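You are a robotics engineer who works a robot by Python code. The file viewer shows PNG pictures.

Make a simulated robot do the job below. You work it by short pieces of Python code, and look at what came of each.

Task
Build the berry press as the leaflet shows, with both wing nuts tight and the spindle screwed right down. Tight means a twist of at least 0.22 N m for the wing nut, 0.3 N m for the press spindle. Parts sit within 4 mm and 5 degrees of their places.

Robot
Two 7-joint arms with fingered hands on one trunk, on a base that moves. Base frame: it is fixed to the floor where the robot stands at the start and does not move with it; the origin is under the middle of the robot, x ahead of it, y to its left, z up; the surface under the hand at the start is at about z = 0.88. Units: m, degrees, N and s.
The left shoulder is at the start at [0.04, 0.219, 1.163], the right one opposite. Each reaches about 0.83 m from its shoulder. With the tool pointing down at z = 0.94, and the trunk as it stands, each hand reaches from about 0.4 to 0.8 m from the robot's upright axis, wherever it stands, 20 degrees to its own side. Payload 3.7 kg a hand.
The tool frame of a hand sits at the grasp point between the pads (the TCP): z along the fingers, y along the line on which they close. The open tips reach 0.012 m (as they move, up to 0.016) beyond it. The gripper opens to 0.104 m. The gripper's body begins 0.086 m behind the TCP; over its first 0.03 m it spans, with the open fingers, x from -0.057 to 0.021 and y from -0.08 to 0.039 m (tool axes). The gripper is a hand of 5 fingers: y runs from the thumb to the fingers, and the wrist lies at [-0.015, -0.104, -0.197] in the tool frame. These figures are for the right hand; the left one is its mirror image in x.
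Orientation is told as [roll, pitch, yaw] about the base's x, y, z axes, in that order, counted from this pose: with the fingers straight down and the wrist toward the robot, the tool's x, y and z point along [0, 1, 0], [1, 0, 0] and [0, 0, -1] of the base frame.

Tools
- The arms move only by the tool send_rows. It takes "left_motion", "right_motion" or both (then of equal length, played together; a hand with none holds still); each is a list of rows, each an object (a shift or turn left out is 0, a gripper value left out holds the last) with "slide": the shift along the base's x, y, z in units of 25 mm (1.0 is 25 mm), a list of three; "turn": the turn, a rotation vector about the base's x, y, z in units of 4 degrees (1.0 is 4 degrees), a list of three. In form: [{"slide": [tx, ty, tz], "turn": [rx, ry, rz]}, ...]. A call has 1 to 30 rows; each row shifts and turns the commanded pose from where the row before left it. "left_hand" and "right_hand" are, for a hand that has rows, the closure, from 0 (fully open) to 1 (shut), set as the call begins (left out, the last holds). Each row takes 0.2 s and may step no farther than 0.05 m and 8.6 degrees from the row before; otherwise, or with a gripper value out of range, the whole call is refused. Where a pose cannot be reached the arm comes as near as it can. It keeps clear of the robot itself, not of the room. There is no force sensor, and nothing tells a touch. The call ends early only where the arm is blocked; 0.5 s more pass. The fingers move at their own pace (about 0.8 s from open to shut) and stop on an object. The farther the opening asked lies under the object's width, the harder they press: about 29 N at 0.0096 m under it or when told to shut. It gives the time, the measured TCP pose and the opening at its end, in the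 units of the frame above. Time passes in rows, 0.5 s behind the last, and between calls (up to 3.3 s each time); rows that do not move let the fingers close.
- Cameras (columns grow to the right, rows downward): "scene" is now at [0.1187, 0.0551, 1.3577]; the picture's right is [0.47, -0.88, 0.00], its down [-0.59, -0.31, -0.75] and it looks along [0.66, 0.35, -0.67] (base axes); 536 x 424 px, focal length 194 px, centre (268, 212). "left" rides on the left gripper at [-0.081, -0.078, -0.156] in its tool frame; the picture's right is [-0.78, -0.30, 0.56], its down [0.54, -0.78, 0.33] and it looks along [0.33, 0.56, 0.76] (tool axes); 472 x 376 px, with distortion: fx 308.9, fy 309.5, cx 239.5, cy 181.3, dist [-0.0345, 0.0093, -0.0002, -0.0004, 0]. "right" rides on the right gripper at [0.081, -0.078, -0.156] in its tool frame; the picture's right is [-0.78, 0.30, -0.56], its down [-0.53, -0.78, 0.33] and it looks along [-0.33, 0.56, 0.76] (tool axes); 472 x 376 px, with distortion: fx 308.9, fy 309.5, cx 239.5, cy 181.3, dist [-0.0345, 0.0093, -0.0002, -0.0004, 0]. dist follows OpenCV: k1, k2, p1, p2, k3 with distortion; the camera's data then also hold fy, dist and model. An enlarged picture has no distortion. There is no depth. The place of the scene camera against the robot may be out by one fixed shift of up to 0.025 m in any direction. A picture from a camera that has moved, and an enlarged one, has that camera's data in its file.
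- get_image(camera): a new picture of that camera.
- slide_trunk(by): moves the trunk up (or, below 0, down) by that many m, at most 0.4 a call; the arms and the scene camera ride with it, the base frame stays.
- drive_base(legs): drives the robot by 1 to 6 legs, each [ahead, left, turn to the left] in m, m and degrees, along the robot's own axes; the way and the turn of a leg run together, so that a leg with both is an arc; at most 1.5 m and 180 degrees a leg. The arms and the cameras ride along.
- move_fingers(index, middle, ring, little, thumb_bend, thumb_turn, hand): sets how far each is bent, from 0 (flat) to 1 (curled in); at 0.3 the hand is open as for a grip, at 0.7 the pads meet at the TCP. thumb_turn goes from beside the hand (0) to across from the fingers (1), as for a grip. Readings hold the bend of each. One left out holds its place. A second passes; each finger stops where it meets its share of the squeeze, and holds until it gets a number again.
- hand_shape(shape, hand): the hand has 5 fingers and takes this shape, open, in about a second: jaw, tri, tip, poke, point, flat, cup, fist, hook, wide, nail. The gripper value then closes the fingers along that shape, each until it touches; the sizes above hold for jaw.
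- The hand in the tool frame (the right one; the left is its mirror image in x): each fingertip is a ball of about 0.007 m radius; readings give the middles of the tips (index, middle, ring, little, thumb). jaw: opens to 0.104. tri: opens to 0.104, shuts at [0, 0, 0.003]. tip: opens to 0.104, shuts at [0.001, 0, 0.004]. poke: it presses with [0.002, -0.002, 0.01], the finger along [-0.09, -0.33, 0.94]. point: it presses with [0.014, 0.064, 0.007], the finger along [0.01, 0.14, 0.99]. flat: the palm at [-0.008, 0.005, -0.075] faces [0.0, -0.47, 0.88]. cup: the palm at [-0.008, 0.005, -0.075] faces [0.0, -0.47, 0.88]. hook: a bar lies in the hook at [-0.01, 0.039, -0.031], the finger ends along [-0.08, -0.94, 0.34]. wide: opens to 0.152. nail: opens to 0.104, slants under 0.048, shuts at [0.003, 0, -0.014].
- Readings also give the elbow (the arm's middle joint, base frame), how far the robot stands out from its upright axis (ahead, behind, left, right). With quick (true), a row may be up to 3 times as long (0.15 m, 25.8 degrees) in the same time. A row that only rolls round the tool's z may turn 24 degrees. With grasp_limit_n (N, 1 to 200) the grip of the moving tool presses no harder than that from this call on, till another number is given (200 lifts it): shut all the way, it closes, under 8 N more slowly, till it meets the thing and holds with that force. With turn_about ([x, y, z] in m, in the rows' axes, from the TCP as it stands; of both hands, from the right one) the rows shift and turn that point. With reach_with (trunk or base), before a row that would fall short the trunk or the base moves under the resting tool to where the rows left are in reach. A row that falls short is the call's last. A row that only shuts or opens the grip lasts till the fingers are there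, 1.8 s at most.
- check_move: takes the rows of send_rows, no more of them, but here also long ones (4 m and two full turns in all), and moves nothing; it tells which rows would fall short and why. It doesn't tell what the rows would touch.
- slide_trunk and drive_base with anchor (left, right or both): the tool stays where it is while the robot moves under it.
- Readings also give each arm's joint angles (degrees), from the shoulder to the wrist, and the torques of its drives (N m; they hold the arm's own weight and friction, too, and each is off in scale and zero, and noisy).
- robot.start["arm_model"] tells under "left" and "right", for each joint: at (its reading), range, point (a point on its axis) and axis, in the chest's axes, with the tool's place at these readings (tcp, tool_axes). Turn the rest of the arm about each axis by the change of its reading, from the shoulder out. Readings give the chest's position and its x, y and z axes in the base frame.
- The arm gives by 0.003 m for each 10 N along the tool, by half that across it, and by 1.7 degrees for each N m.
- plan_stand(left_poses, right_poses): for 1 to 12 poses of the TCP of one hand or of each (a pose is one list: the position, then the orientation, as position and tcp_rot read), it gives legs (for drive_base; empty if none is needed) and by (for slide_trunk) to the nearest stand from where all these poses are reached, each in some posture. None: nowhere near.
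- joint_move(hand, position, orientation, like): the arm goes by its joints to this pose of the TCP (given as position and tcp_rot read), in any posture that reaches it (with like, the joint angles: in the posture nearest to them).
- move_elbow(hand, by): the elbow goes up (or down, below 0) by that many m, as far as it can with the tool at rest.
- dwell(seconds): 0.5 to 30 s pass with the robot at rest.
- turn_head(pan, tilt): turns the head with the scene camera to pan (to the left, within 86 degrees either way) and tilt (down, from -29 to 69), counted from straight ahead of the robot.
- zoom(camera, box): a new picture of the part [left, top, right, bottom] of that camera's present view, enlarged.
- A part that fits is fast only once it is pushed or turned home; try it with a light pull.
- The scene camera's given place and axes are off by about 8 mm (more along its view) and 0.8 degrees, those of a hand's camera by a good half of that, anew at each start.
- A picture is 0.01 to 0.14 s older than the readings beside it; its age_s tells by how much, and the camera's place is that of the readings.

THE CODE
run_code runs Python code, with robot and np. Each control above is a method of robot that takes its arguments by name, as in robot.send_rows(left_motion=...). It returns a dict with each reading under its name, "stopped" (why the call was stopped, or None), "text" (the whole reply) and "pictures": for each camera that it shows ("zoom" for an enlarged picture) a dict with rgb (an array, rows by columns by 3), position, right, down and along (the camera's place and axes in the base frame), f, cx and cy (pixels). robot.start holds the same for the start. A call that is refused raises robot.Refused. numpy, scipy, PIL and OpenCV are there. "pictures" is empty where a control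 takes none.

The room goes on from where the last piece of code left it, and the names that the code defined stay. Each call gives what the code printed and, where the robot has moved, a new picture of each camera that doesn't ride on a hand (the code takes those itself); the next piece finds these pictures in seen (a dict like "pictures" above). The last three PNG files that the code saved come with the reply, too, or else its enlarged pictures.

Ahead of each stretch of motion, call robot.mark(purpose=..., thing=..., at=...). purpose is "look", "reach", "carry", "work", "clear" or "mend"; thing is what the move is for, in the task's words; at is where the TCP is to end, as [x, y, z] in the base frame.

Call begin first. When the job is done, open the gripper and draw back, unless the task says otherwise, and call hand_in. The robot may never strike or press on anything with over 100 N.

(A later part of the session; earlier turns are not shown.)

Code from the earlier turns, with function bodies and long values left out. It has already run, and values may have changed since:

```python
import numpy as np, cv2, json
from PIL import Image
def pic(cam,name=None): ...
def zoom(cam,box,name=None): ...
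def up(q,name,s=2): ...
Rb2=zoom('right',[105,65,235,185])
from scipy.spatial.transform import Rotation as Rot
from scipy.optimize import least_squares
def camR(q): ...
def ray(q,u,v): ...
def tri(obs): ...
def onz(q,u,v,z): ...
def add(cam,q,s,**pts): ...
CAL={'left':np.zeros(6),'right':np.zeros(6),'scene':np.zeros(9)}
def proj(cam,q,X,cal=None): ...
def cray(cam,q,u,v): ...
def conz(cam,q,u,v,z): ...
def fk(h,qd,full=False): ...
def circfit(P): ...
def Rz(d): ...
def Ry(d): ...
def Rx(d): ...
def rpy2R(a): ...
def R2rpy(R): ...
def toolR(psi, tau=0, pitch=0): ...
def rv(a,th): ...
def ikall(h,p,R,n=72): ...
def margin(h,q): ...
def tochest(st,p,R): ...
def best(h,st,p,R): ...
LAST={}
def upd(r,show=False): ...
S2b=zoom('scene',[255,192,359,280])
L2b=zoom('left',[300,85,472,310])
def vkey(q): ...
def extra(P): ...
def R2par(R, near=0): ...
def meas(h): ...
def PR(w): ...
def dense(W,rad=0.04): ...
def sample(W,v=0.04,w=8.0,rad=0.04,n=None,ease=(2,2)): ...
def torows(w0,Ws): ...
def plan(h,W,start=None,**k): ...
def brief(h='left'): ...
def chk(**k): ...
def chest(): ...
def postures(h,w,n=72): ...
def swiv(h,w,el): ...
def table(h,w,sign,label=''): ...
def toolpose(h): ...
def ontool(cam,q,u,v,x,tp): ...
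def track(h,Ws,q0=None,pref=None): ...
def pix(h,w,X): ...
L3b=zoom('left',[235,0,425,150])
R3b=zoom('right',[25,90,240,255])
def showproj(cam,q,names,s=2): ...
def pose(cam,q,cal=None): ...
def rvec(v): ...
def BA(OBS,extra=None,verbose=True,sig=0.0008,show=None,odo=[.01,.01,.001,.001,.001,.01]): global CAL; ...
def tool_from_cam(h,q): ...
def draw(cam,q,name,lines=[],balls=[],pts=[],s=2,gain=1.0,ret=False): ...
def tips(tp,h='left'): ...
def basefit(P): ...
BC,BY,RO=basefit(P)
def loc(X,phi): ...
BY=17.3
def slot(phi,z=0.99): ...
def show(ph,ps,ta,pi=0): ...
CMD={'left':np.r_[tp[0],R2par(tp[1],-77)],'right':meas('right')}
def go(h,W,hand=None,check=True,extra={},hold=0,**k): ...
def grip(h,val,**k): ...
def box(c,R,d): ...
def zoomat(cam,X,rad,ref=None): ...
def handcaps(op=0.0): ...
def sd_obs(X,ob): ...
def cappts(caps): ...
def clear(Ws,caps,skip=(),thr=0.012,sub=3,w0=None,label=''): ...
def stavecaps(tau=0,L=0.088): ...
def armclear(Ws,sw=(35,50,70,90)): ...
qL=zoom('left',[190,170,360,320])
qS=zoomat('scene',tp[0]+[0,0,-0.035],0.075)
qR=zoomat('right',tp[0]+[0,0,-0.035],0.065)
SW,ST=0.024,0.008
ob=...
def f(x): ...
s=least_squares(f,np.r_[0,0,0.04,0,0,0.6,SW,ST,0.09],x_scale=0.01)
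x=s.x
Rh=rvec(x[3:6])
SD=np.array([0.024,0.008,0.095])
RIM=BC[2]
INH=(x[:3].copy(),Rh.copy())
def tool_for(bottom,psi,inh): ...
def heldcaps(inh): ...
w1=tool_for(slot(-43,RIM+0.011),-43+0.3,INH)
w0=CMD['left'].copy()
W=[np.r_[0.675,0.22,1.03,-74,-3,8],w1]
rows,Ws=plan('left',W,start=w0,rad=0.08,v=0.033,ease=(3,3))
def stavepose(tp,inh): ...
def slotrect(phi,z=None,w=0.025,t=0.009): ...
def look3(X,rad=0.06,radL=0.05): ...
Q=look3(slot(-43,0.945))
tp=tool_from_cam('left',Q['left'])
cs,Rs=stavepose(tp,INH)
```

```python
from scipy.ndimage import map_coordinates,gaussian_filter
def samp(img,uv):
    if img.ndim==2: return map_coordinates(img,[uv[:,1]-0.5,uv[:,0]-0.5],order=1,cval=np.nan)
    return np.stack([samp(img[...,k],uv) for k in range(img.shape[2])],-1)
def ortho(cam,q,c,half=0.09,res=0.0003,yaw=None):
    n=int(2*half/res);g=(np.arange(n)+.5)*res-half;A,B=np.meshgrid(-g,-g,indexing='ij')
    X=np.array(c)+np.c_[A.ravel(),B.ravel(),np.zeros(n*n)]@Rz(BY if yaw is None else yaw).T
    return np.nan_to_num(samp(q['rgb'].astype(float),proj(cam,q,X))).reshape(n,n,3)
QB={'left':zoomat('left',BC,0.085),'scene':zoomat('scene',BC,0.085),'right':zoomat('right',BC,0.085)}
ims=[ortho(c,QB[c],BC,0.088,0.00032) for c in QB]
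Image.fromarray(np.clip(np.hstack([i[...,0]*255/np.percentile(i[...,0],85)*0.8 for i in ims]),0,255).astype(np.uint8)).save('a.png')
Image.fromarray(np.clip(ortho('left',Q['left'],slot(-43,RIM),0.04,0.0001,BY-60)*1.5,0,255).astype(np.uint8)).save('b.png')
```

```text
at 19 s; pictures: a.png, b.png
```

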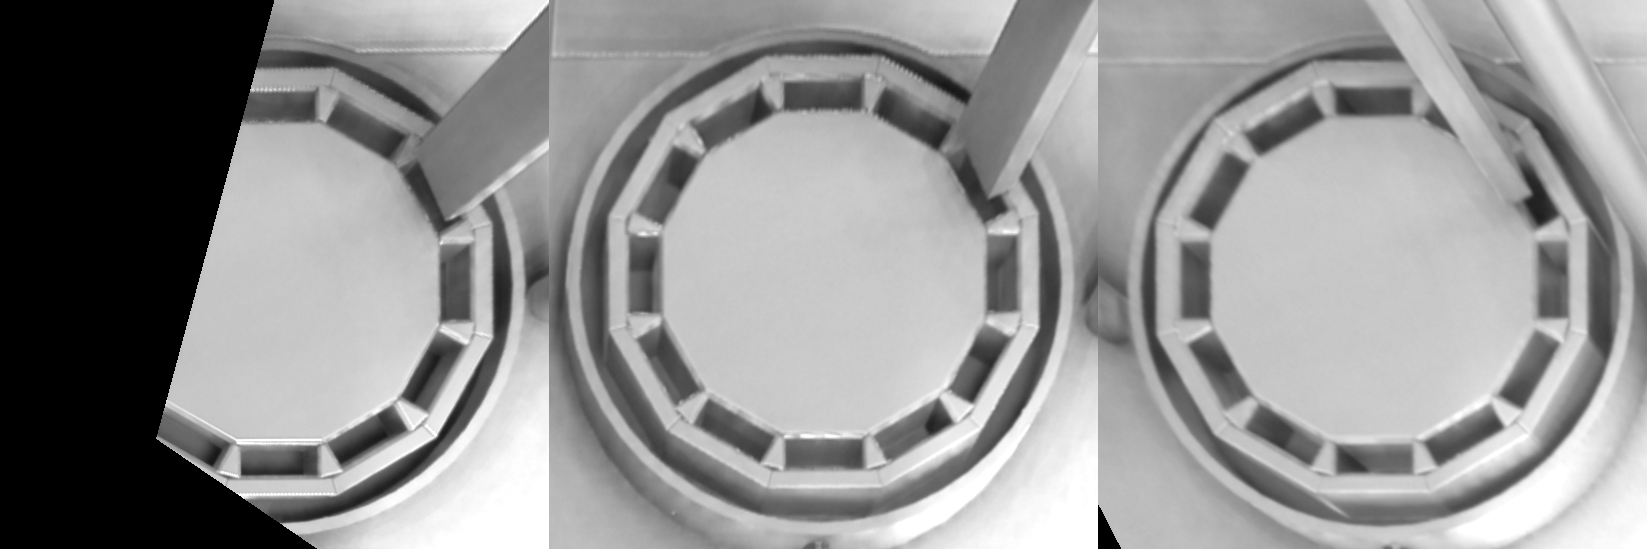

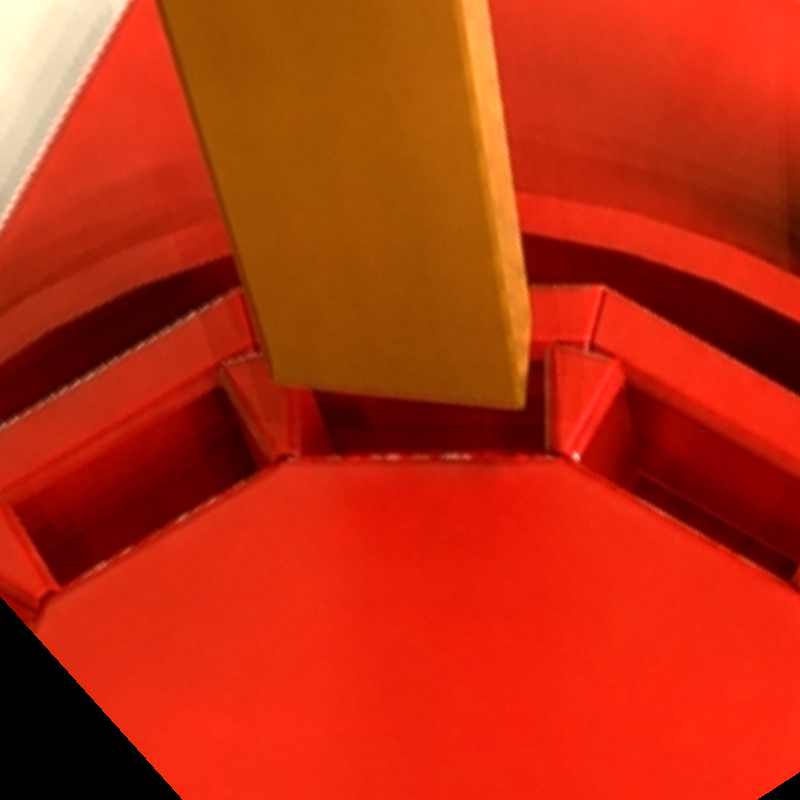

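```python
from scipy.ndimage import gaussian_filter1d
BG=dict(rin=0.0527,rout=0.0615,hw=0.0124,ro=0.0686)
def isred(c): return (c[...,1]<0.42*c[...,0]+4)&(c[...,2]<0.42*c[...,0]+6)&(c[...,0]>12)
def base_edges(cam,q,c0,yaw0,rng_=0.003):
    img=q['rgb'].astype(float);out=[];d=np.arange(-rng_-0.001,rng_+0.00101,0.0001)
    for k in range(12):
        R=Rz(yaw0+30*k);e=R[:,0];t=R[:,1];rm=(BG['rin']+BG['rout'])/2
        for kind,p,n,tt,hl in (('rin',e*BG['rin'],-e,t,.009),('rout',e*BG['rout'],e,t,.009),('hw',e*rm+t*BG['hw'],t,e,.0025),('hw',e*rm-t*BG['hw'],-t,e,.0025),('ro',e*BG['ro'],-e,t,.013)):
            s=np.linspace(-hl,hl,13);X=(c0+p)[None,None]+s[:,None,None]*tt+d[None,:,None]*n
            if ((c0+p-pose(cam,q)[0])@pose(cam,q)[1][:,2])<0.05: continue
            C=samp(img,proj(cam,q,X.reshape(-1,3))).reshape(13,len(d),3)
            fin=np.isfinite(C).all((1,2));C=np.nan_to_num(C)
            ok=fin&(isred(C).mean(1)>0.85)
            if ok.sum()<6: continue
            pr=np.median(C[ok,:,0]-C[ok,:,1],0);g=gaussian_filter1d(pr,3,order=1)[10:-10]
            j=np.argmax(g)
            if j==0 or j==len(g)-1: continue
            con=g[j]*7.5/max(pr.max(),1)
            if con<0.12: continue
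            out.append((kind,p,n,d[10+j],con,k))
    return out
def fit_base(cam,q,c0=None,yaw0=None,free=False,verbose=True):
    c=np.array(BC if c0 is None else c0,float);yaw=BY if yaw0 is None else yaw0
    for rg in (0.0035,0.0018):
        E=base_edges(cam,q,c,yaw,rg)
        if len(E)<6: return None
        A=np.array([[n[0],n[1],np.cross(p,n)[2]] for k,p,n,*_ in E]);b=np.array([e[3] for e in E]);w=np.minimum(1,np.array([e[4] for e in E])/0.35)
        s=least_squares(lambda x:np.r_[w*(A@x-b)/0.0003,x[:2]/0.01,x[2]/0.01],np.zeros(3),loss='soft_l1',x_scale=[1e-3,1e-3,1e-2])
        c[:2]+=s.x[:2];yaw+=np.degrees(s.x[2])
    r=b-A@s.x;sd=np.sqrt(np.diag(np.linalg.inv(s.jac.T@s.jac)))
    if verbose: print(' base',cam,np.round((c-BC)[:2]*1000,2),round(yaw,2),'n',len(E),'mad %.2f'%(np.median(np.abs(r))*1000),'sd',np.round(sd[:2]*1000,2),{k:round(float(np.median([x for x,e in zip(r,E) if e[0]==k] or [0]))*1000,2) for k in BG} if free else '')
    return c,yaw
for c in QB: fit_base(c,QB[c],free=True);fit_base(c,Q[c],free=True)
for c,q in (('scene',S2b),('right',R3b),('right',Rb2),('left',L2b),('left',L3b)): fit_base(c,q,free=True)
```

```text
base left [-2.32 -1.64] 17.67 n 30 mad 0.29 sd [0.18 0.15] {'rin': 0.68, 'rout': 0.13, 'hw': -0.18, 'ro': -0.05}
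 base left [-2.41 -1.47] 17.31 n 15 mad 0.29 sd [0.28 0.22] {'rin': 0.64, 'rout': 1.23, 'hw': 0.01, 'ro': -0.15}
 base scene [-0.21  0.26] 17.6 n 48 mad 0.28 sd [0.15 0.13] {'rin': 0.37, 'rout': 0.8, 'hw': 0.12, 'ro': -0.56}
 base scene [-0.    0.18] 17.55 n 50 mad 0.33 sd [0.14 0.13] {'rin': 0.41, 'rout': 0.8, 'hw': -0.03, 'ro': -0.49}
 base right [-1.54 -0.84] 17.49 n 43 mad 0.23 sd [0.16 0.17] {'rin': 0.22, 'rout': 0.51, 'hw': -0.09, 'ro': -0.58}
 base right [-1.31 -1.14] 17.63 n 21 mad 0.17 sd [0.19 0.25] {'rin': 0.1, 'rout': 0.11, 'hw': -0.11, 'ro': -0.53}
 base scene [-1.01 -0.02] 17.52 n 51 mad 0.34 sd [0.16 0.15] {'rin': 0.3, 'rout': 0.76, 'hw': 0.03, 'ro': -0.68}
 base right [-1.12 -0.76] 17.36 n 24 mad 0.23 sd [0.26 0.32] {'rin': 0.16, 'rout': 0.27, 'hw': -0.18, 'ro': -0.23}
 base right [-1.16  0.01] 17.24 n 53 mad 0.41 sd [0.18 0.15] {'rin': 0.41, 'rout': 0.89, 'hw': 0.06, 'ro': -0.64}
 base left [0.13 0.13] 17.57 n 28 mad 0.33 sd [0.17 0.21] {'rin': 0.63, 'rout': 0.55, 'hw': 0.07, 'ro': -0.33}
 base left [0.39 0.63] 17.58 n 25 mad 0.41 sd [0.2  0.25] {'rin': 0.31, 'rout': 0.44, 'hw': -0.02, 'ro': 0.23}
at 19 s; pictures: none, as the robot has not moved
```

```python
BG.update(rin=0.0523,rout=0.0621,ro=0.0690);BY=17.5;RS=0.0572
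TIES=[]
def tie(cam,q,verbose=True):
    CAL.pop(vkey(q),None);r=fit_base(cam,q,verbose=verbose)
    if r is None: print('no tie',cam);return False
    c,yaw=r;p,R=pose(cam,q);dy=np.clip(BY-yaw,-0.15,0.15)*0
    CAL[vkey(q)]=np.r_[BC-c,0,0,0];TIES.append((cam,{k:v for k,v in q.items() if k!='rgb'},c,yaw));return True
def isorange(c):
    r=np.maximum(c[...,0],1);return (c[...,1]/r>0.45)&(c[...,1]/r<0.80)&(c[...,2]/r<0.48)&(c[...,0]>45)
def sil_edges(cam,q,c,R,D,bev=0.0007):
    pc=pose(cam,q)[0];h=np.array(D)/2-bev;l=R.T@(pc-c);out=[]
    for ax in range(3):
        a,b=[i for i in range(3) if i!=ax]
        for sa in(-1,1):
            for sb in(-1,1):
                va,vb=sa*l[a]>h[a],sb*l[b]>h[b]
                if va==vb: continue
                n=max(4,int(2*h[ax]/0.002));X=np.zeros((n,3));X[:,a]=sa*h[a];X[:,b]=sb*h[b];X[:,ax]=np.linspace(-h[ax]+.0012,h[ax]-.0012,n)
                e=np.eye(3)[ax]
                for x in X:
                    nn=np.cross(e,x-l);nn/=np.linalg.norm(nn)
                    if nn@x<0: nn=-nn
                    out.append((x+nn*bev,nn,ax))
    return np.array([o[0] for o in out]),np.array([o[1] for o in out]),np.array([o[2] for o in out])
def edge_obs(cam,q,c,R,D,rg,inside=isorange,zmin=-0.028,bev=0.0007):
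    X,N,ax=sil_edges(cam,q,c,R,D,bev);k=X[:,2]>zmin;X,N,ax=X[k],N[k],ax[k]
    img=q['rgb'].astype(float);d=np.arange(-rg-.0012,rg+.00121,0.0001)
    Y=c+(X[:,None]+d[None,:,None]*N[:,None])@R.T
    C=samp(img,proj(cam,q,Y.reshape(-1,3))).reshape(len(X),len(d),3);out=[]
    for i in range(len(X)):
        if not np.isfinite(C[i]).all(): continue
        g=np.linalg.norm(gaussian_filter1d(C[i],2.5,axis=0,order=1),axis=1);bestj=None;bs=0
        for j in range(12,len(d)-12):
            if g[j]>=g[j-1] and g[j]>g[j+1] and g[j]>2.0:
                ci,co=C[i,j-10:j-6].mean(0),C[i,j+7:j+11].mean(0)
                if not inside(ci) or inside(co): continue
                if not (isred(co) or (co.min()>70 and co[2]>0.6*co[0])): continue
                sc=g[j]*np.exp(-(d[j]/rg)**2)
                if sc>bs: bs,bestj=sc,j
        if bestj is not None:
            j=bestj;ci,co=C[i,j-10:j-6].mean(0),C[i,j+7:j+11].mean(0)
            u=(C[i,j-8:j+9]-ci)@(co-ci)/((co-ci)@(co-ci));dd=d[j]+(0.5-np.clip(u,0,1).mean())*17*0.0001
            out.append((X[i],N[i],ax[i],proj(cam,q,c+R@(X[i]+dd*N[i]))[0]))
    return out
def fit_box(Q,c,R,D=None,ranges=(0.005,0.003,0.0015,0.001),sp=(0.004,0.15),verbose=True,**kw):
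    D=SD if D is None else D;c0,R0=c.copy(),R.copy()
    for rg in ranges:
        A=[];b=[];tag=[];pts={}
        for cam,q in Q.items():
            cam=cam.rstrip('0123456789');pc,Rc=pose(cam,q);E=edge_obs(cam,q,c,R,D,rg,**kw);pts[cam]=[e[3] for e in E]
            for X,N,ax,uv in E:
                o,dv=cray(cam,q,*uv);n=R@N;Y=c+R@X;Yo=o+dv*((Y-o)@dv)
                A.append(np.r_[n,np.cross(R@X,n)]);b.append((Yo-Y)@n);tag.append((cam,ax))
        A=np.array(A).reshape(-1,6);b=np.array(b);e0=np.r_[c-c0,Rot.from_matrix(R@R0.T).as_rotvec()];pr=np.r_[[sp[0]]*3,[sp[1]]*3]
        s=least_squares(lambda x:np.r_[(A@x-b)/max(0.0003,rg/8),(x+e0)/pr],np.zeros(6),loss='soft_l1',x_scale=[1e-3]*3+[1e-2]*3)
        c=c+s.x[:3];R=rvec(s.x[3:])@R
    r=b-A@s.x
    if verbose: print(' fit',{f'{t[0][0]}{t[1]}':(tag.count(t),round(float(np.median([x for x,tt in zip(r,tag) if tt==t]))*1000,2)) for t in sorted(set(tag))},'mad %.2f'%(np.median(np.abs(r))*1000))
    return c,R,pts
def report(cs,Rs,phi):
    Rr=Rz(phi+BY-17);b=cs+Rs[:,2]*SD[2]/2;o=Rr.T@(b-slot(phi,RIM));up_=-Rr.T@Rs[:,2];y=Rr.T@Rs[:,1];yaw=(np.degrees(np.arctan2(y[1],y[0]))+90)%180-90
    print(' bottom off (radial,tangent,up) mm',np.round(o*1000,2),' lean deg (radial,tangent)',np.round(np.degrees(up_[:2]),2),'yaw %.2f'%yaw);return o,np.degrees(up_[:2]),yaw
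def crop(im,cam,q,X,rad,s=2,size=520):
    p,R=pose(cam,q);uv=proj(cam,q,X)[0]*s;r=rad*q['f']/((X-p)@R[:,2])*s
    M=np.array([[size/2/r,0,size/2-uv[0]*size/2/r],[0,size/2/r,size/2-uv[1]*size/2/r]]);return cv2.warpAffine(im,M,(size,size),flags=cv2.INTER_CUBIC)
def montage(Q,X,rad,lines=[],pts2=None,name='a.png',gain=1.5,size=520,**k):
    ims=[]
    for cam,q in Q.items():
        c=cam.rstrip('0123456789');im=draw(c,q,None,lines=lines,gain=gain,ret=True,**k)
        if pts2:
            for uv in pts2.get(c,[]): cv2.circle(im,(int(uv[0]*32-8),int(uv[1]*32-8)),20,(0,0,255),-1,cv2.LINE_AA,4)
        ims.append(crop(im,c,q,X,rad,size=size))
    Image.fromarray(np.hstack(ims)).save(name)
for c in QB: tie(c,QB[c])
cs,Rs=stavepose(tool_from_cam('left',Q['left']),INH);cs=cs+CAL[vkey(Q['left'])][:3]
cs,Rs,pts=fit_box(Q,cs,Rs);report(cs,Rs,-43)
montage(Q,slot(-43,0.955),0.045,lines=box(cs,Rs,SD)+[(slotrect(-43),(0,255,255))],pts2=pts)
```

```text
base left [-2.18 -1.5 ] 17.65 n 30 mad 0.31 sd [0.19 0.14] 
 base scene [-0.18  0.24] 17.61 n 48 mad 0.18 sd [0.14 0.11] 
 base right [-1.52 -0.74] 17.53 n 44 mad 0.15 sd [0.14 0.15] 
 fit {'l0': (11, 0.42), 'l1': (4, -0.02), 'l2': (67, 0.15), 'r0': (11, 0.25), 'r1': (4, -0.39), 'r2': (38, 0.45), 's0': (10, -0.15), 's1': (4, -0.65), 's2': (65, 0.61)} mad 0.27
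 bottom off (radial,tangent,up) mm [-2.    0.   10.13]  lean deg (radial,tangent) [ 1.36 -2.59] yaw -5.05
at 19 s; pictures: a.png
```

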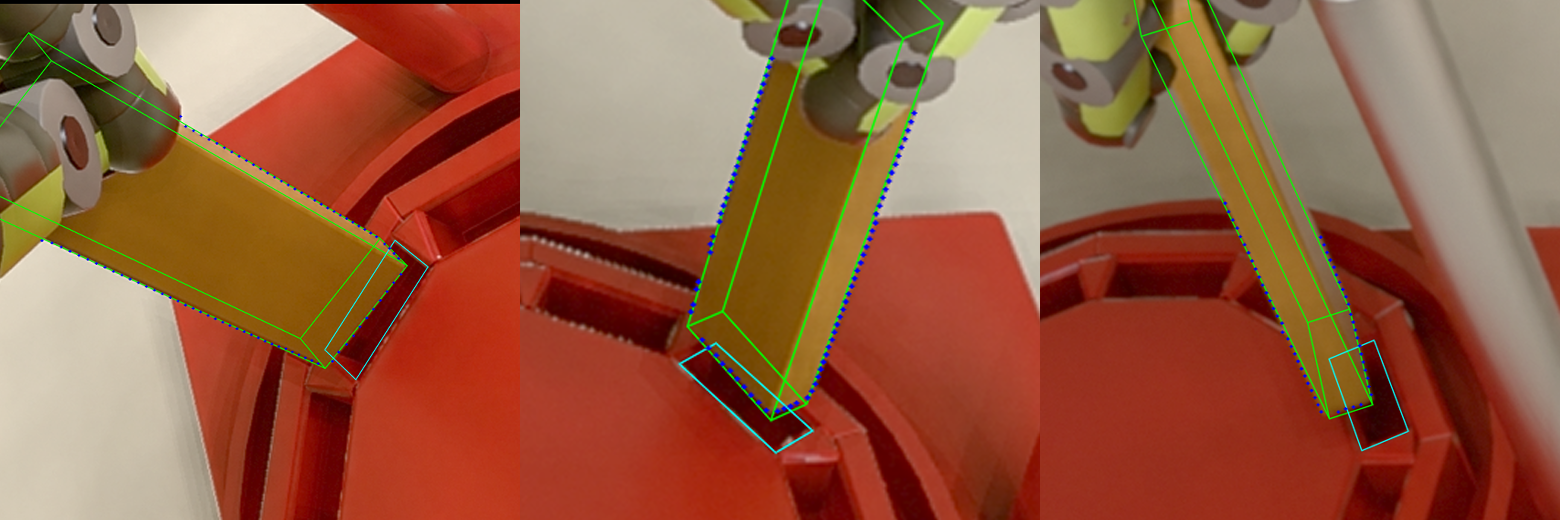

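```python
SD=np.array([0.0244,0.0087,0.095])
def tied_tool(q,h='left'):
    p,R=tool_from_cam(h,q);return p+CAL.get(vkey(q),np.zeros(6))[:3],R
def target_from(cs,Rs,tp,cd,Rd,h='left'):
    dR=Rd@Rs.T;p=cd+dR@(tp[0]-cs);pc,Rc=PR(CMD[h])
    return np.r_[pc+p-tp[0],R2par(dR@Rc,CMD[h][3])]
def stave_target(cs,Rs,tp,phi,up):
    ps=phi+BY-17;y=Rs[:,1]
    if y@Rz(ps)[:,0]<0: ps+=180
    Rd=toolR(ps);return target_from(cs,Rs,tp,slot(phi,RIM+up+SD[2]/2),Rd)
def measure(phi,inh,name='a.png',ranges=(0.005,0.003,0.0015,0.001),up=0.025,zmin=-0.028):
    Q={c:zoomat(c,(slot(phi,RIM+up)+BC)/2 if c!='left' else slot(phi,RIM+0.012),0.075 if c!='left' else 0.065) for c in ('left','scene','right')}
    for c in Q: tie(c,Q[c])
    tp=tied_tool(Q['left']);cs,Rs=stavepose(tp,inh)
    cs,Rs,pts=fit_box(Q,cs,Rs,ranges=ranges,zmin=zmin);rep=report(cs,Rs,phi)
    inh=(tp[1].T@(cs-tp[0]),tp[1].T@Rs);print(' in hand',np.round(inh[0]*1000,1),np.round(np.degrees(Rot.from_matrix(inh[1]).as_rotvec()),1),'top z %.4f'%(cs-Rs[:,2]*SD[2]/2)[2])
    montage(Q,slot(phi,RIM+0.03),0.048,lines=box(cs,Rs,SD)+[(slotrect(phi),(0,255,255))],pts2=pts,name=name)
    return dict(Q=Q,tp=tp,cs=cs,Rs=Rs,inh=inh,rep=rep)
cs,Rs,pts=fit_box(Q,cs,Rs);report(cs,Rs,-43);tp=tied_tool(Q['left']);INH=(tp[1].T@(cs-tp[0]),tp[1].T@Rs)
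w=stave_target(cs,Rs,tp,-43,0.003);print(np.round(w-CMD['left'],4))
go('left',[w],v=0.006,w=3,ease=(1,1));print(LAST['left_fingertips'])
M=measure(-43,INH)
```

```text
fit {'l0': (11, 0.4), 'l1': (4, -0.12), 'l2': (64, -0.09), 'r0': (11, 0.18), 'r1': (4, -0.12), 'r2': (39, 0.14), 's0': (9, -0.2), 's1': (4, -0.49), 's2': (62, 0.17)} mad 0.15
 bottom off (radial,tangent,up) mm [-2.16 -0.01 10.76]  lean deg (radial,tangent) [ 2.24 -2.47] yaw -5.56
[ 0.0017  0.0024 -0.0076  5.8626  1.0563  3.1704]
left 4 rows t 20.2 at [  0.6255   0.0792   1.0047 -66.1517  -4.2478  15.1426] err mm/deg [-1.7  0.9 -2.8 -0.1 -0.2 -0. ] open 0.0002 
   q [9.2, 60.1, 0.7, 127.1, 65.2, -63.7, 1.3] el [0.4541, 0.4627, 1.0524] tq [6.83, 8.64, 5.38, 2.26, -0.19, 0.99, 0.1]
[[-0.0069, -0.0046, 0.0006], [0.0105, 0.0106, 0.0049], [0.0259, -0.004, -0.0654], [0.0369, -0.0052, -0.0699], [0.0019, -0.0001, 0.0005]]
 base left [-1.94 -2.06] 17.56 n 19 mad 0.12 sd [0.18 0.15] 
 base scene [0.01 0.31] 17.61 n 52 mad 0.23 sd [0.14 0.12] 
 base right [-1.43 -0.81] 17.42 n 42 mad 0.13 sd [0.13 0.15] 
 fit {'l0': (11, 0.13), 'l1': (4, -0.3), 'l2': (66, -0.16), 'r0': (11, -0.02), 'r1': (4, 0.05), 'r2': (50, 0.1), 's0': (10, -0.06), 's1': (4, -0.37), 's2': (66, 0.18)} mad 0.18
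 bottom off (radial,tangent,up) mm [1.34 0.03 2.03]  lean deg (radial,tangent) [-0.75 -0.07] yaw 0.98
 in hand [ 7.6 -6.3 38.8] [ 15.2  -0.8 -25. ] top z 1.0154
at 20 s; pictures: scene, a.png
```

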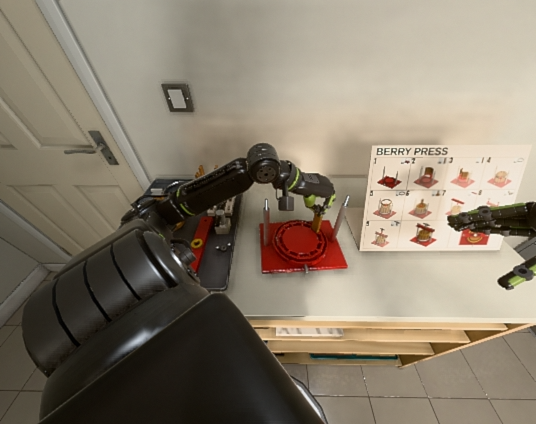

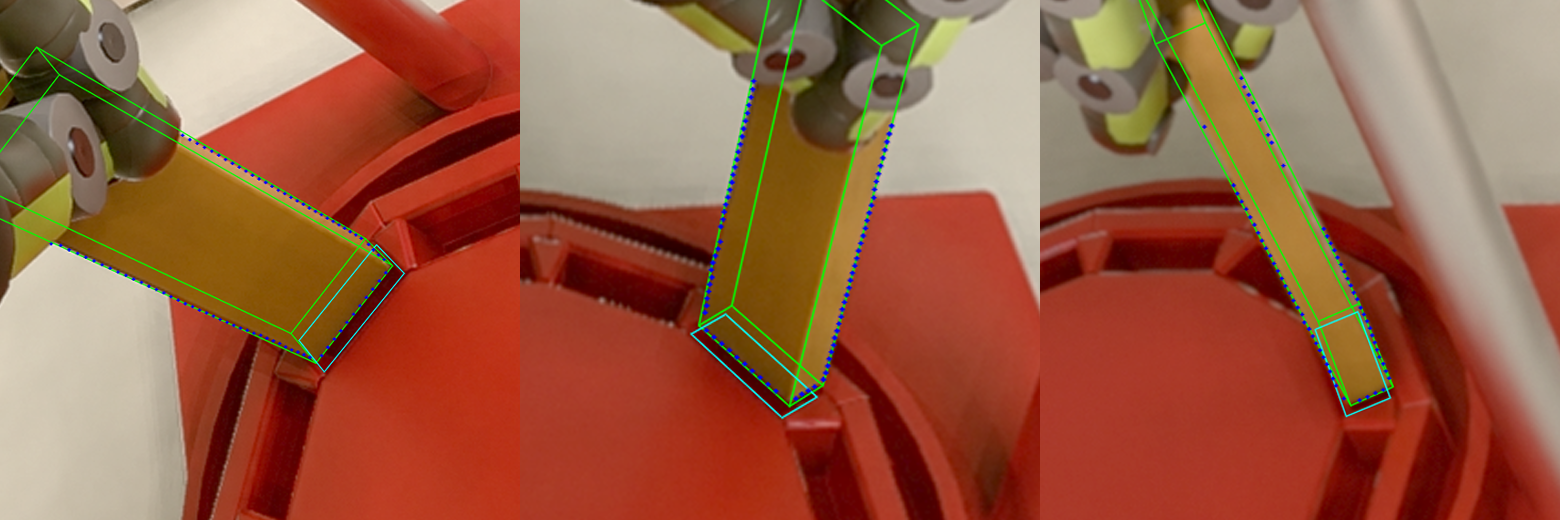

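```python
w=stave_target(M['cs'],M['Rs'],M['tp'],-43,0.001);d=w-CMD['left'];d[3:]*=0.6;w=CMD['left']+d;print(np.round(d,4))
go('left',[w,w-[0,0,0.009,0,0,0]],v=0.003,w=3,ease=(0,0),rad=0.001);print(LAST['left_fingertips'])
def measure(phi,inh,name='a.png',ranges=(0.005,0.003,0.0015,0.001),up=0.025,zmin=-0.028,top=False):
    Q={c:zoomat(c,(slot(phi,RIM+up)+BC)/2 if c!='left' else slot(phi,RIM+0.012),0.075 if c!='left' else 0.065) for c in ('left','scene','right')}
    for c in Q: tie(c,Q[c])
    tp=tied_tool(Q['left']);cs,Rs=stavepose(tp,inh)
    cs,Rs,pts=fit_box(Q,cs,Rs,ranges=ranges,zmin=zmin);rep=report(cs,Rs,phi)
    inh=(tp[1].T@(cs-tp[0]),tp[1].T@Rs);print(' in hand',np.round(inh[0]*1000,1),np.round(np.degrees(Rot.from_matrix(inh[1]).as_rotvec()),1),'top z %.4f'%(cs-Rs[:,2]*SD[2]/2)[2])
    montage(Q,slot(phi,RIM+0.03),0.048,lines=box(cs,Rs,SD)+[(slotrect(phi),(0,255,255))],pts2=pts,name=name)
    return dict(Q=Q,tp=tp,cs=cs,Rs=Rs,inh=inh,rep=rep)
INH=M['inh'];Q=look3(slot(-43,0.955),0.07,0.06)
for c in Q: tie(c,Q[c])
cs,Rs=stavepose(tied_tool(Q['left']),INH);report(cs,Rs,-43)
montage(Q,slot(-43,RIM+0.04),0.055,lines=box(cs,Rs,SD)+[(slotrect(-43),(0,255,255))])
```

```text
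[-0.0001  0.0004 -0.0009 -0.6118  0.22   -0.3944]
left 4 rows t 21.3 at [  0.6272   0.0784   0.9955 -66.6711  -4.3564  14.5429] err mm/deg [ 0.1 -0.3 -2.   0.  -0.6 -0.2] open 0.0002 
   q [8.4, 59.7, 0.0, 126.3, 65.0, -62.9, -0.1] el [0.449, 0.4628, 1.0473] tq [6.99, 8.72, 5.44, 2.3, -0.15, 1.0, 0.06]
[[-0.0069, -0.0046, 0.0006], [0.0105, 0.0106, 0.0049], [0.0259, -0.004, -0.0654], [0.0369, -0.0052, -0.0699], [0.0019, -0.0001, 0.0005]]
 base left [-1.17 -1.78] 17.61 n 13 mad 0.14 sd [0.25 0.16] 
 base scene [-0.09  0.22] 17.58 n 48 mad 0.24 sd [0.14 0.12] 
 base right [-1.37 -0.77] 17.37 n 23 mad 0.15 sd [0.18 0.22] 
 bottom off (radial,tangent,up) mm [ 0.86  0.99 -7.74]  lean deg (radial,tangent) [-0.18 -0.25] yaw 0.46
at 21 s; pictures: scene, a.png
```

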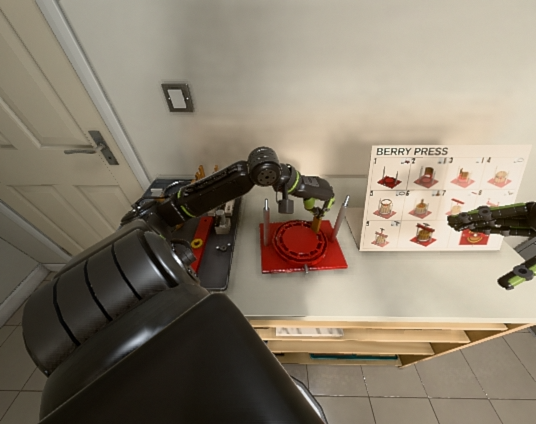

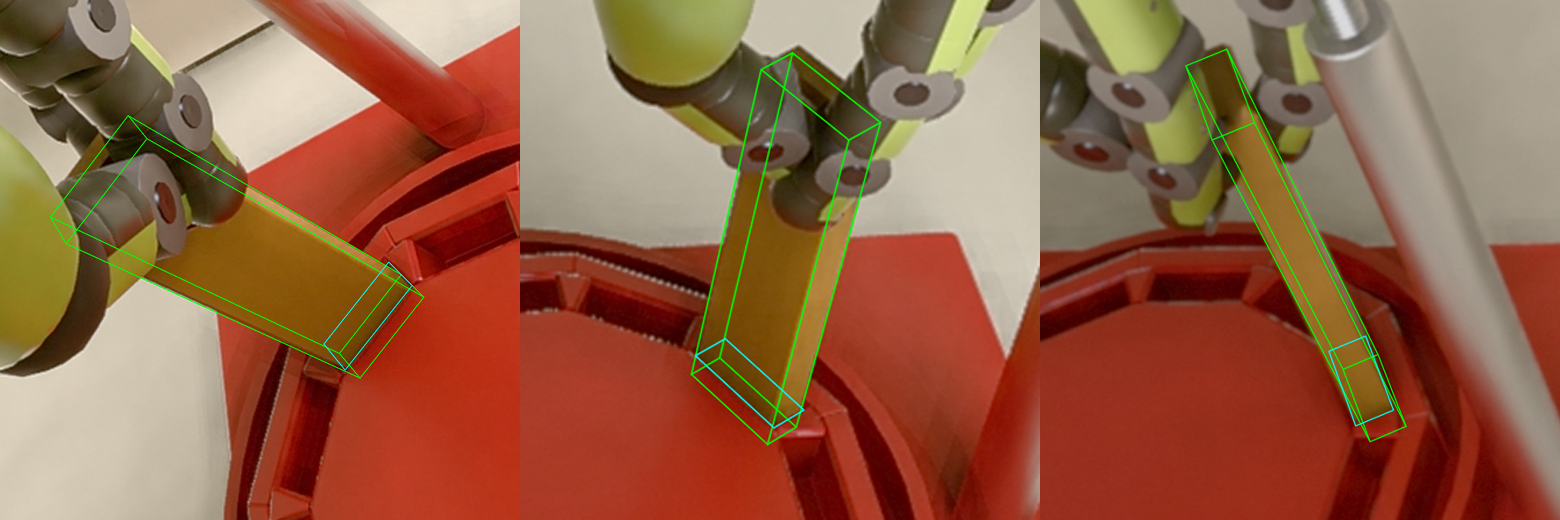

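```python
LOG=[]
_upd=upd
def upd(r,show=False):
    _upd(r,show)
    if 'left_joint angles' in r: LOG.append({k:v for k,v in r.items() if k not in('pictures','text')})
    return r
LOG.append(dict(LAST))
def jac(h,rd=None):
    rd=rd or LAST;P_,T_,pts,axs=fk(h,rd[h+'_joint angles'],True);Rc=np.array(rd['chest axes']).T
    return np.vstack([Rc@np.cross(axs,P_-pts).T,Rc@axs.T])
def force(h,ref,rd=None):
    rd=rd or LAST;dt=np.array(rd[h+'_joint torques'])-np.array(ref[h+'_joint torques']);J=jac(h,rd)
    w=1/np.array([.5,.5,.35,.35,.1,.08,.06]);F=np.linalg.lstsq(J[:3].T*w[:,None],dt*w,rcond=None)[0]
    return F  # force the arm exerts
ref=dict(LAST);Rr=Rz(-43+.5)
robot.mark(purpose='work',thing='stave',at=[0.627,0.078,0.985])
go('left',[CMD['left']+np.r_[-Rr@[0.0005,0.0006,0]+[0,0,-0.007],0,0,0]],v=0.004,ease=(0,0));print(force('left',ref),LAST['left_fingertips'])
Q=look3(slot(-43,0.955),0.07,0.06)
for c in Q: tie(c,Q[c])
cs,Rs=stavepose(tied_tool(Q['left']),INH);report(cs,Rs,-43)
montage(Q,slot(-43,RIM+0.04),0.055,lines=box(cs,Rs,SD)+[(slotrect(-43),(0,255,255))])
```

```text
left 2 rows t 22.1 at [  0.6243   0.078    0.9881 -66.6635  -4.3544  14.6432] err mm/deg [-2.  -0.6 -2.4  0.  -0.6 -0.1] open 0.0002 
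   q [7.2, 59.4, 0.1, 126.5, 64.2, -62.1, -0.2] el [0.449, 0.4638, 1.0459] tq [6.17, 9.2, 4.75, 2.61, -0.03, 0.82, 0.03]
[-0.7199  0.095  -0.9994] [[-0.0069, -0.0046, 0.0006], [0.0105, 0.0106, 0.0049], [0.0259, -0.004, -0.0654], [0.0369, -0.0052, -0.0699], [0.0019, -0.0001, 0.0005]]
 base left [-1.   -0.94] 17.5 n 13 mad 0.16 sd [0.24 0.16] 
 base scene [-0.14  0.23] 17.6 n 48 mad 0.25 sd [0.14 0.12] 
 base right [-1.43 -0.67] 17.39 n 23 mad 0.20 sd [0.19 0.23] 
 bottom off (radial,tangent,up) mm [ -0.    -0.37 -13.73]  lean deg (radial,tangent) [-0.33 -0.27] yaw 0.51
at 22 s; pictures: scene, a.png
```

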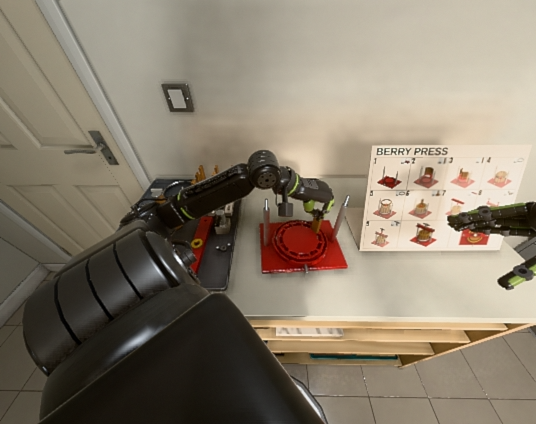

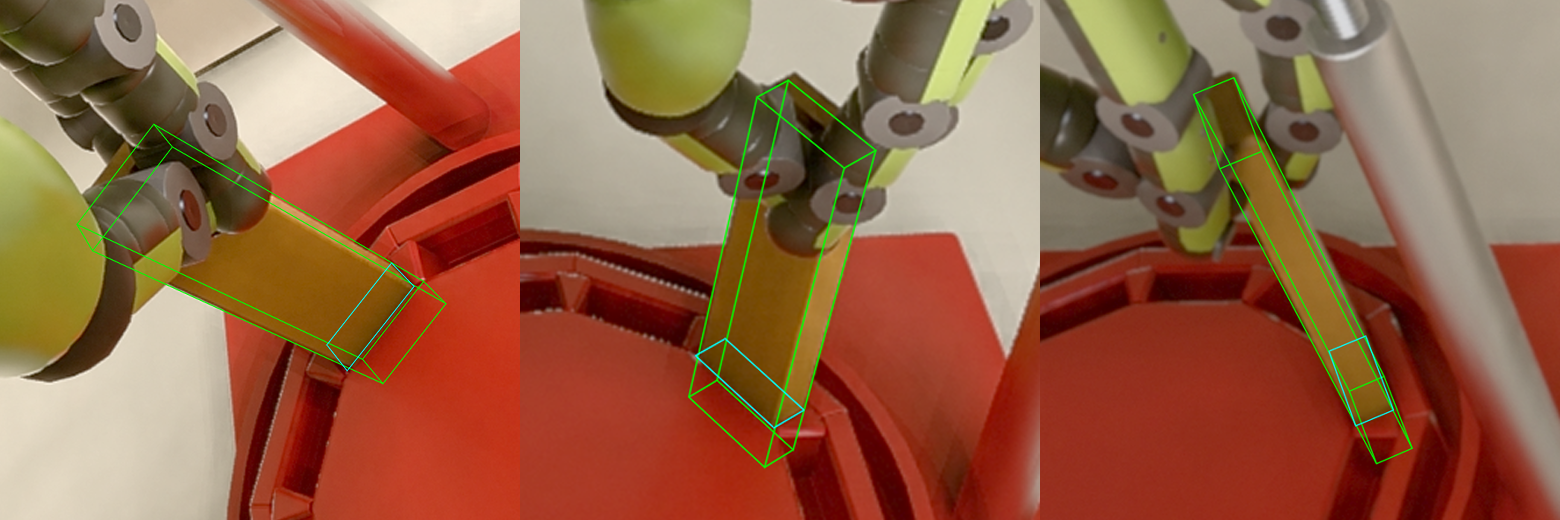

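```python
def peek(phi,inh,name='a.png'):
    Q=look3(slot(phi,0.955),0.07,0.06)
    for c in Q: tie(c,Q[c],verbose=False)
    cs,Rs=stavepose(tied_tool(Q['left']),inh);report(cs,Rs,phi)
    montage(Q,slot(phi,RIM+0.04),0.055,lines=box(cs,Rs,SD)+[(slotrect(phi),(0,255,255))],name=name);return Q
go('left',[CMD['left']+[0,0,-0.006,0,0,0]],v=0.004,ease=(0,0));print(force('left',ref),LAST['left_fingertips'])
Q=peek(-43,INH)
```

```text
left 2 rows t 22.8 at [  0.6242   0.0802   0.9875 -66.555   -4.6361  15.0504] err mm/deg [-2.1  1.6  3.   0.1 -0.9  0.3] open 0.0002 
   q [6.8, 59.2, 0.1, 126.3, 63.7, -61.5, -0.6] el [0.4461, 0.4633, 1.0422] tq [3.06, 8.08, 1.51, 1.06, 0.04, -0.35, 0.05]
[ -0.3604  -1.5256 -10.3529] [[-0.0069, -0.0046, 0.0006], [0.0105, 0.0106, 0.0049], [0.0259, -0.004, -0.0654], [0.0369, -0.0052, -0.0699], [0.0019, -0.0001, 0.0005]]
 bottom off (radial,tangent,up) mm [  2.04   0.24 -15.49]  lean deg (radial,tangent) [-0.78 -0.33] yaw 0.49
at 23 s; pictures: scene, a.png
```

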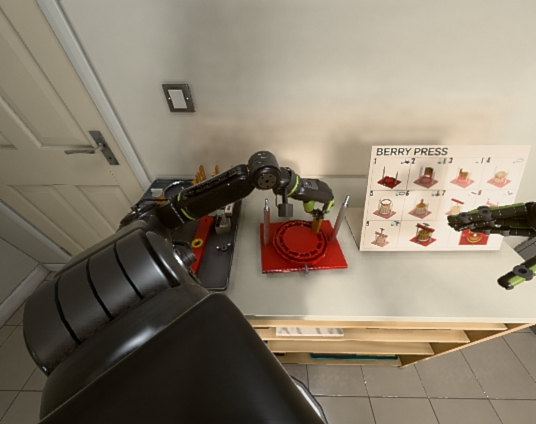

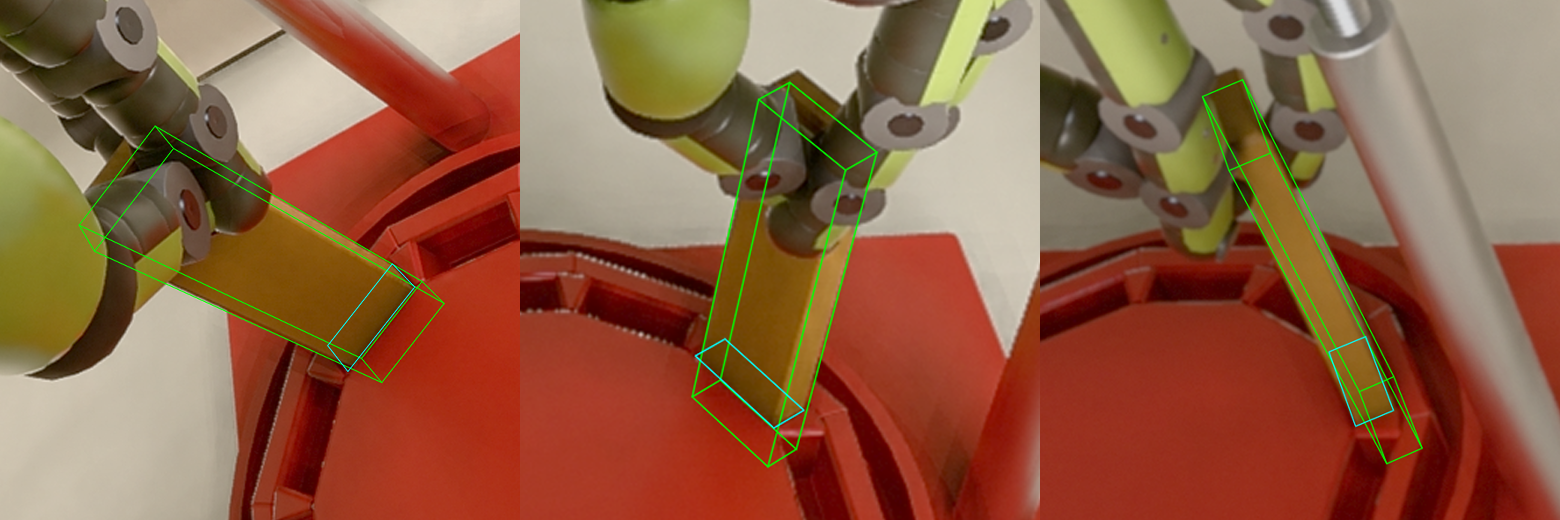

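```python
q=zoomat('left',slot(-88,RIM),0.035);tie('left',q) if vkey(q) not in CAL else None
Ls_=[(slotrect(p,RIM-d,0.0248,0.009),col) for p in (-73,-103) for d,col in ((0.0,(0,255,255)),(0.014,(0,255,0)),(0.020,(255,255,0)))]
im=draw('left',q,None,lines=Ls_,gain=2.2,ret=True);im0=draw('left',q,None,gain=2.2,ret=True)
Image.fromarray(np.hstack([im0,im])).save('a.png')
```

```text
at 23 s; pictures: a.png
```

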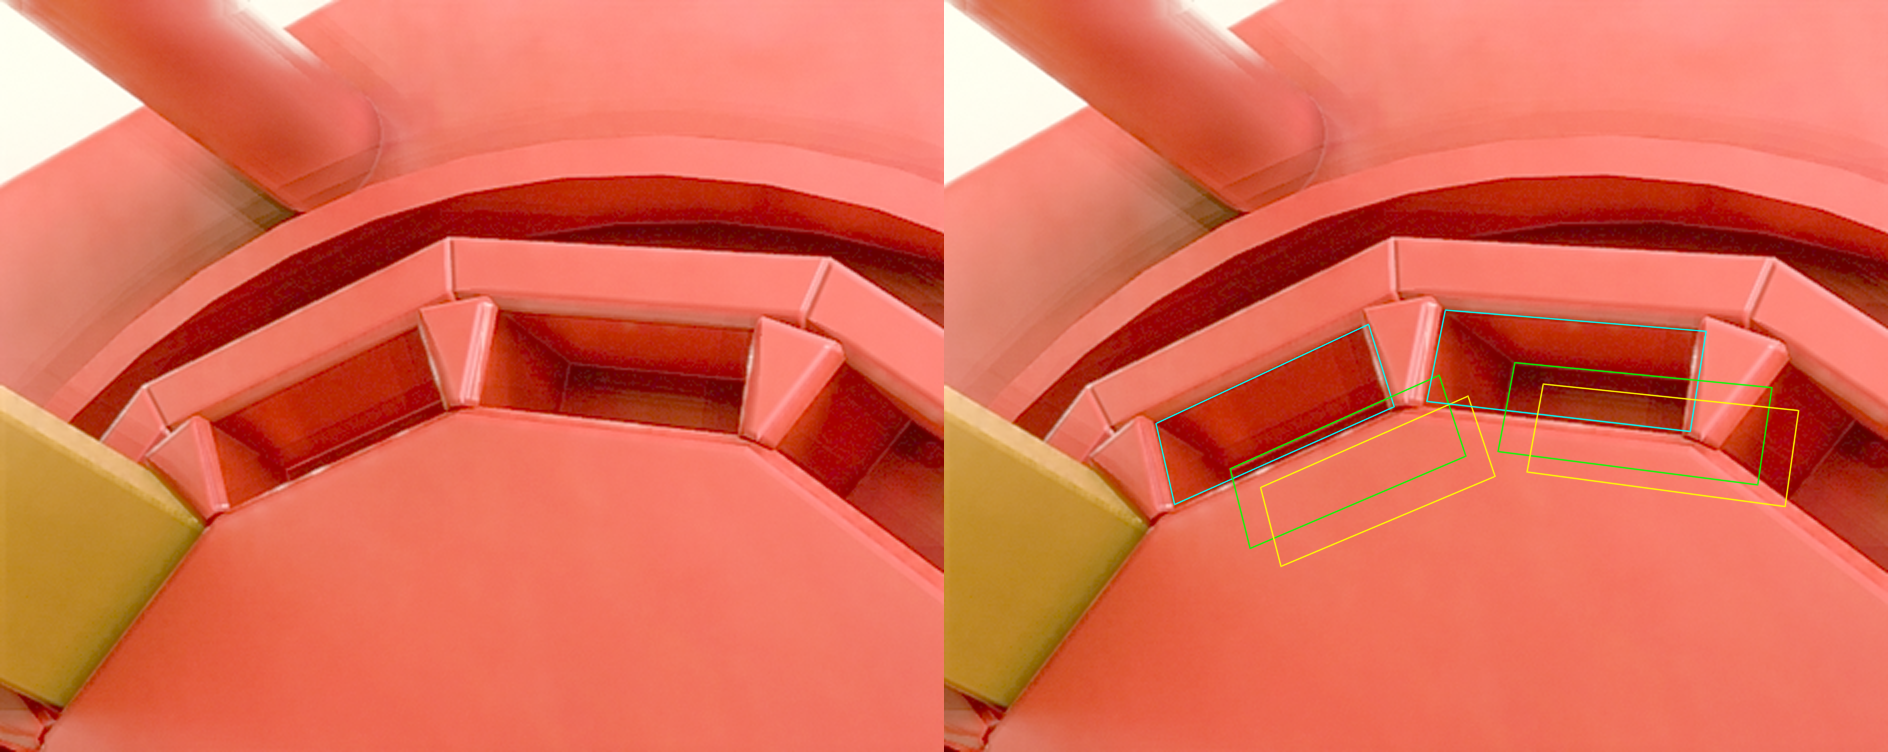

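```python
go('left',[CMD['left']+[0,0,0.008,0,0,0]],v=0.004,ease=(0,0));print(force('left',ref),LAST['left_fingertips'])
Q=peek(-43,INH)
```

```text
left 3 rows t 23.8 at [  0.6242   0.0783   0.9912 -66.6215  -4.1628  14.5392] err mm/deg [-2.1 -0.3 -1.3  0.1 -0.4 -0.2] open 0.0002 
   q [7.6, 59.5, -0.1, 126.5, 64.3, -62.3, 0.0] el [0.4475, 0.4635, 1.0446] tq [6.84, 9.64, 5.68, 2.75, -0.07, 0.97, 0.1]
[-1.0708  1.3729  1.4607] [[-0.0069, -0.0046, 0.0006], [0.0105, 0.0106, 0.0049], [0.0259, -0.004, -0.0654], [0.0369, -0.0052, -0.0699], [0.0019, -0.0001, 0.0005]]
 bottom off (radial,tangent,up) mm [  0.45  -0.67 -12.59]  lean deg (radial,tangent) [-0.23 -0.27] yaw 0.44
at 24 s; pictures: scene, a.png
```

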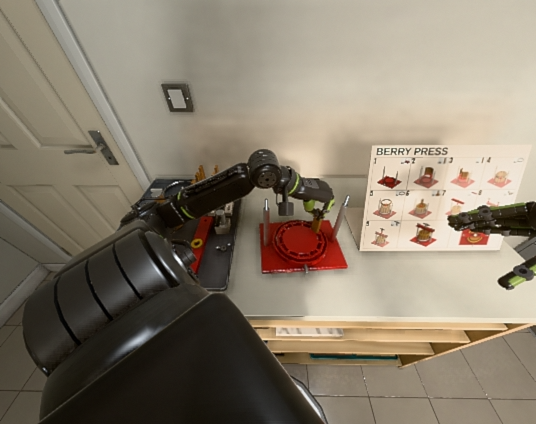

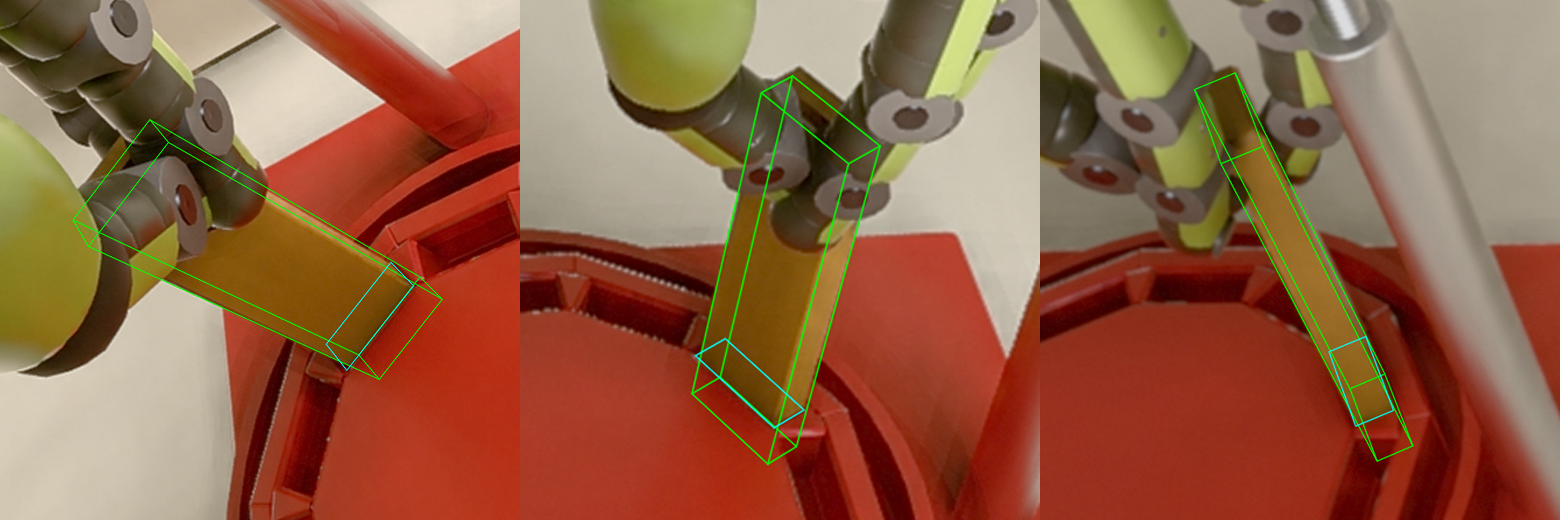

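```python
Qa=Q
go('left',[CMD['left']+[0,0,0.003,0,0,0]],v=0.004,ease=(0,0));print(force('left',ref),LAST['left_fingertips'])
Q=peek(-43,INH)
```

```text
left 1 rows t 24.3 at [  0.6244   0.079    0.9942 -66.6215  -4.1628  14.5392] err mm/deg [-1.9  0.4 -1.3  0.1 -0.4 -0.2] open 0.0002 
   q [8.1, 59.7, -0.2, 126.5, 64.6, -62.7, 0.2] el [0.451, 0.4613, 1.047] tq [7.39, 9.47, 5.1, 2.39, 0.05, 0.88, 0.03]
[-1.1165  0.9283  0.4937] [[-0.0069, -0.0046, 0.0006], [0.0105, 0.0106, 0.0049], [0.0259, -0.004, -0.0654], [0.0369, -0.0052, -0.0699], [0.0019, -0.0001, 0.0005]]
 bottom off (radial,tangent,up) mm [ 0.72 -0.27 -9.86]  lean deg (radial,tangent) [-0.11 -0.33] yaw 0.50
at 24 s; pictures: scene, a.png
```

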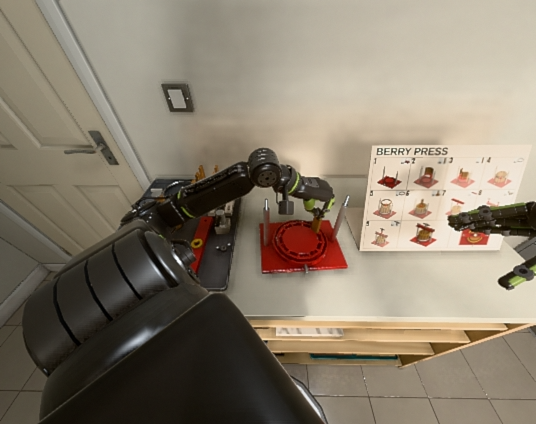

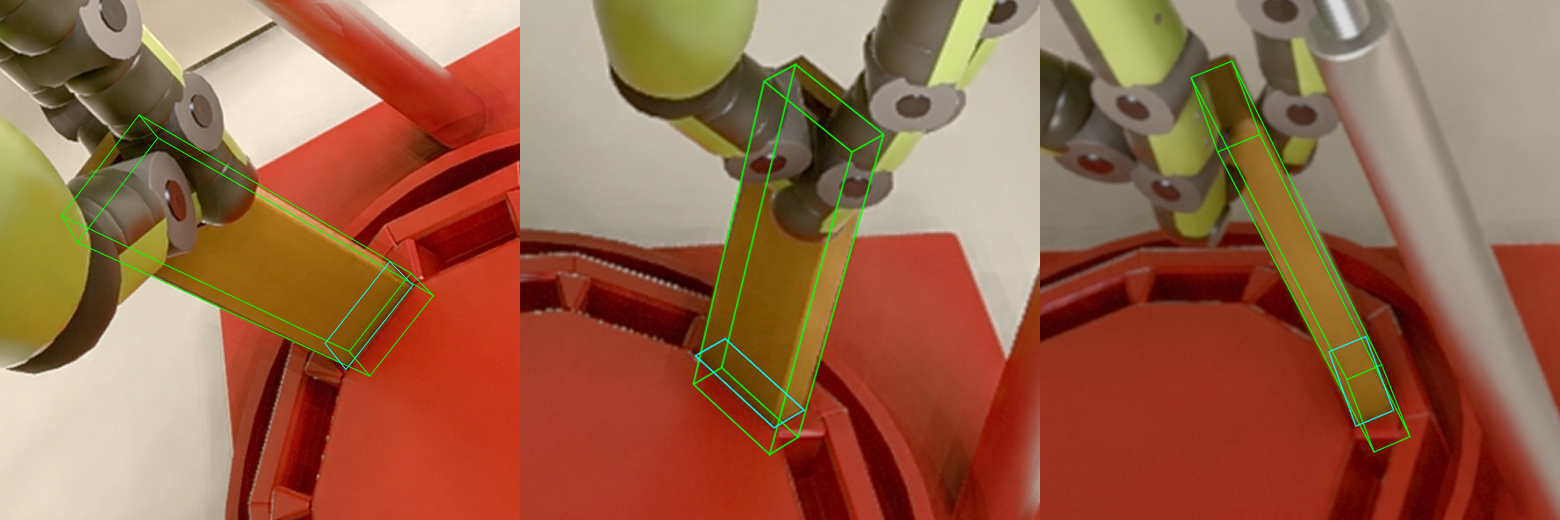

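```python
go('left',[CMD['left']+[0,0,-0.0155,0,0,0]],v=0.005,ease=(0,1));print(force('left',ref),LAST['left_fingertips'])
Q=peek(-43,INH)
```

```text
left 4 rows t 25.6 at [  0.6246   0.0785   0.9809 -66.4969  -4.5437  14.8477] err mm/deg [-1.7 -0.1  0.9  0.2 -0.8  0.1] open 0.0002 
   q [6.3, 58.8, -0.4, 126.2, 63.0, -60.9, -0.7] el [0.4454, 0.4639, 1.0421] tq [4.54, 8.1, 3.34, 1.64, -0.03, 0.37, -0.07]
[ 0.229  -1.6129 -6.0155] [[-0.0069, -0.0046, 0.0006], [0.0105, 0.0106, 0.0049], [0.0259, -0.004, -0.0654], [0.0369, -0.0052, -0.0699], [0.0016, 0.0012, 0.0002]]
 bottom off (radial,tangent,up) mm [  0.5   -0.8  -20.03]  lean deg (radial,tangent) [-0.5  -0.34] yaw 0.47
at 26 s; pictures: scene, a.png
```

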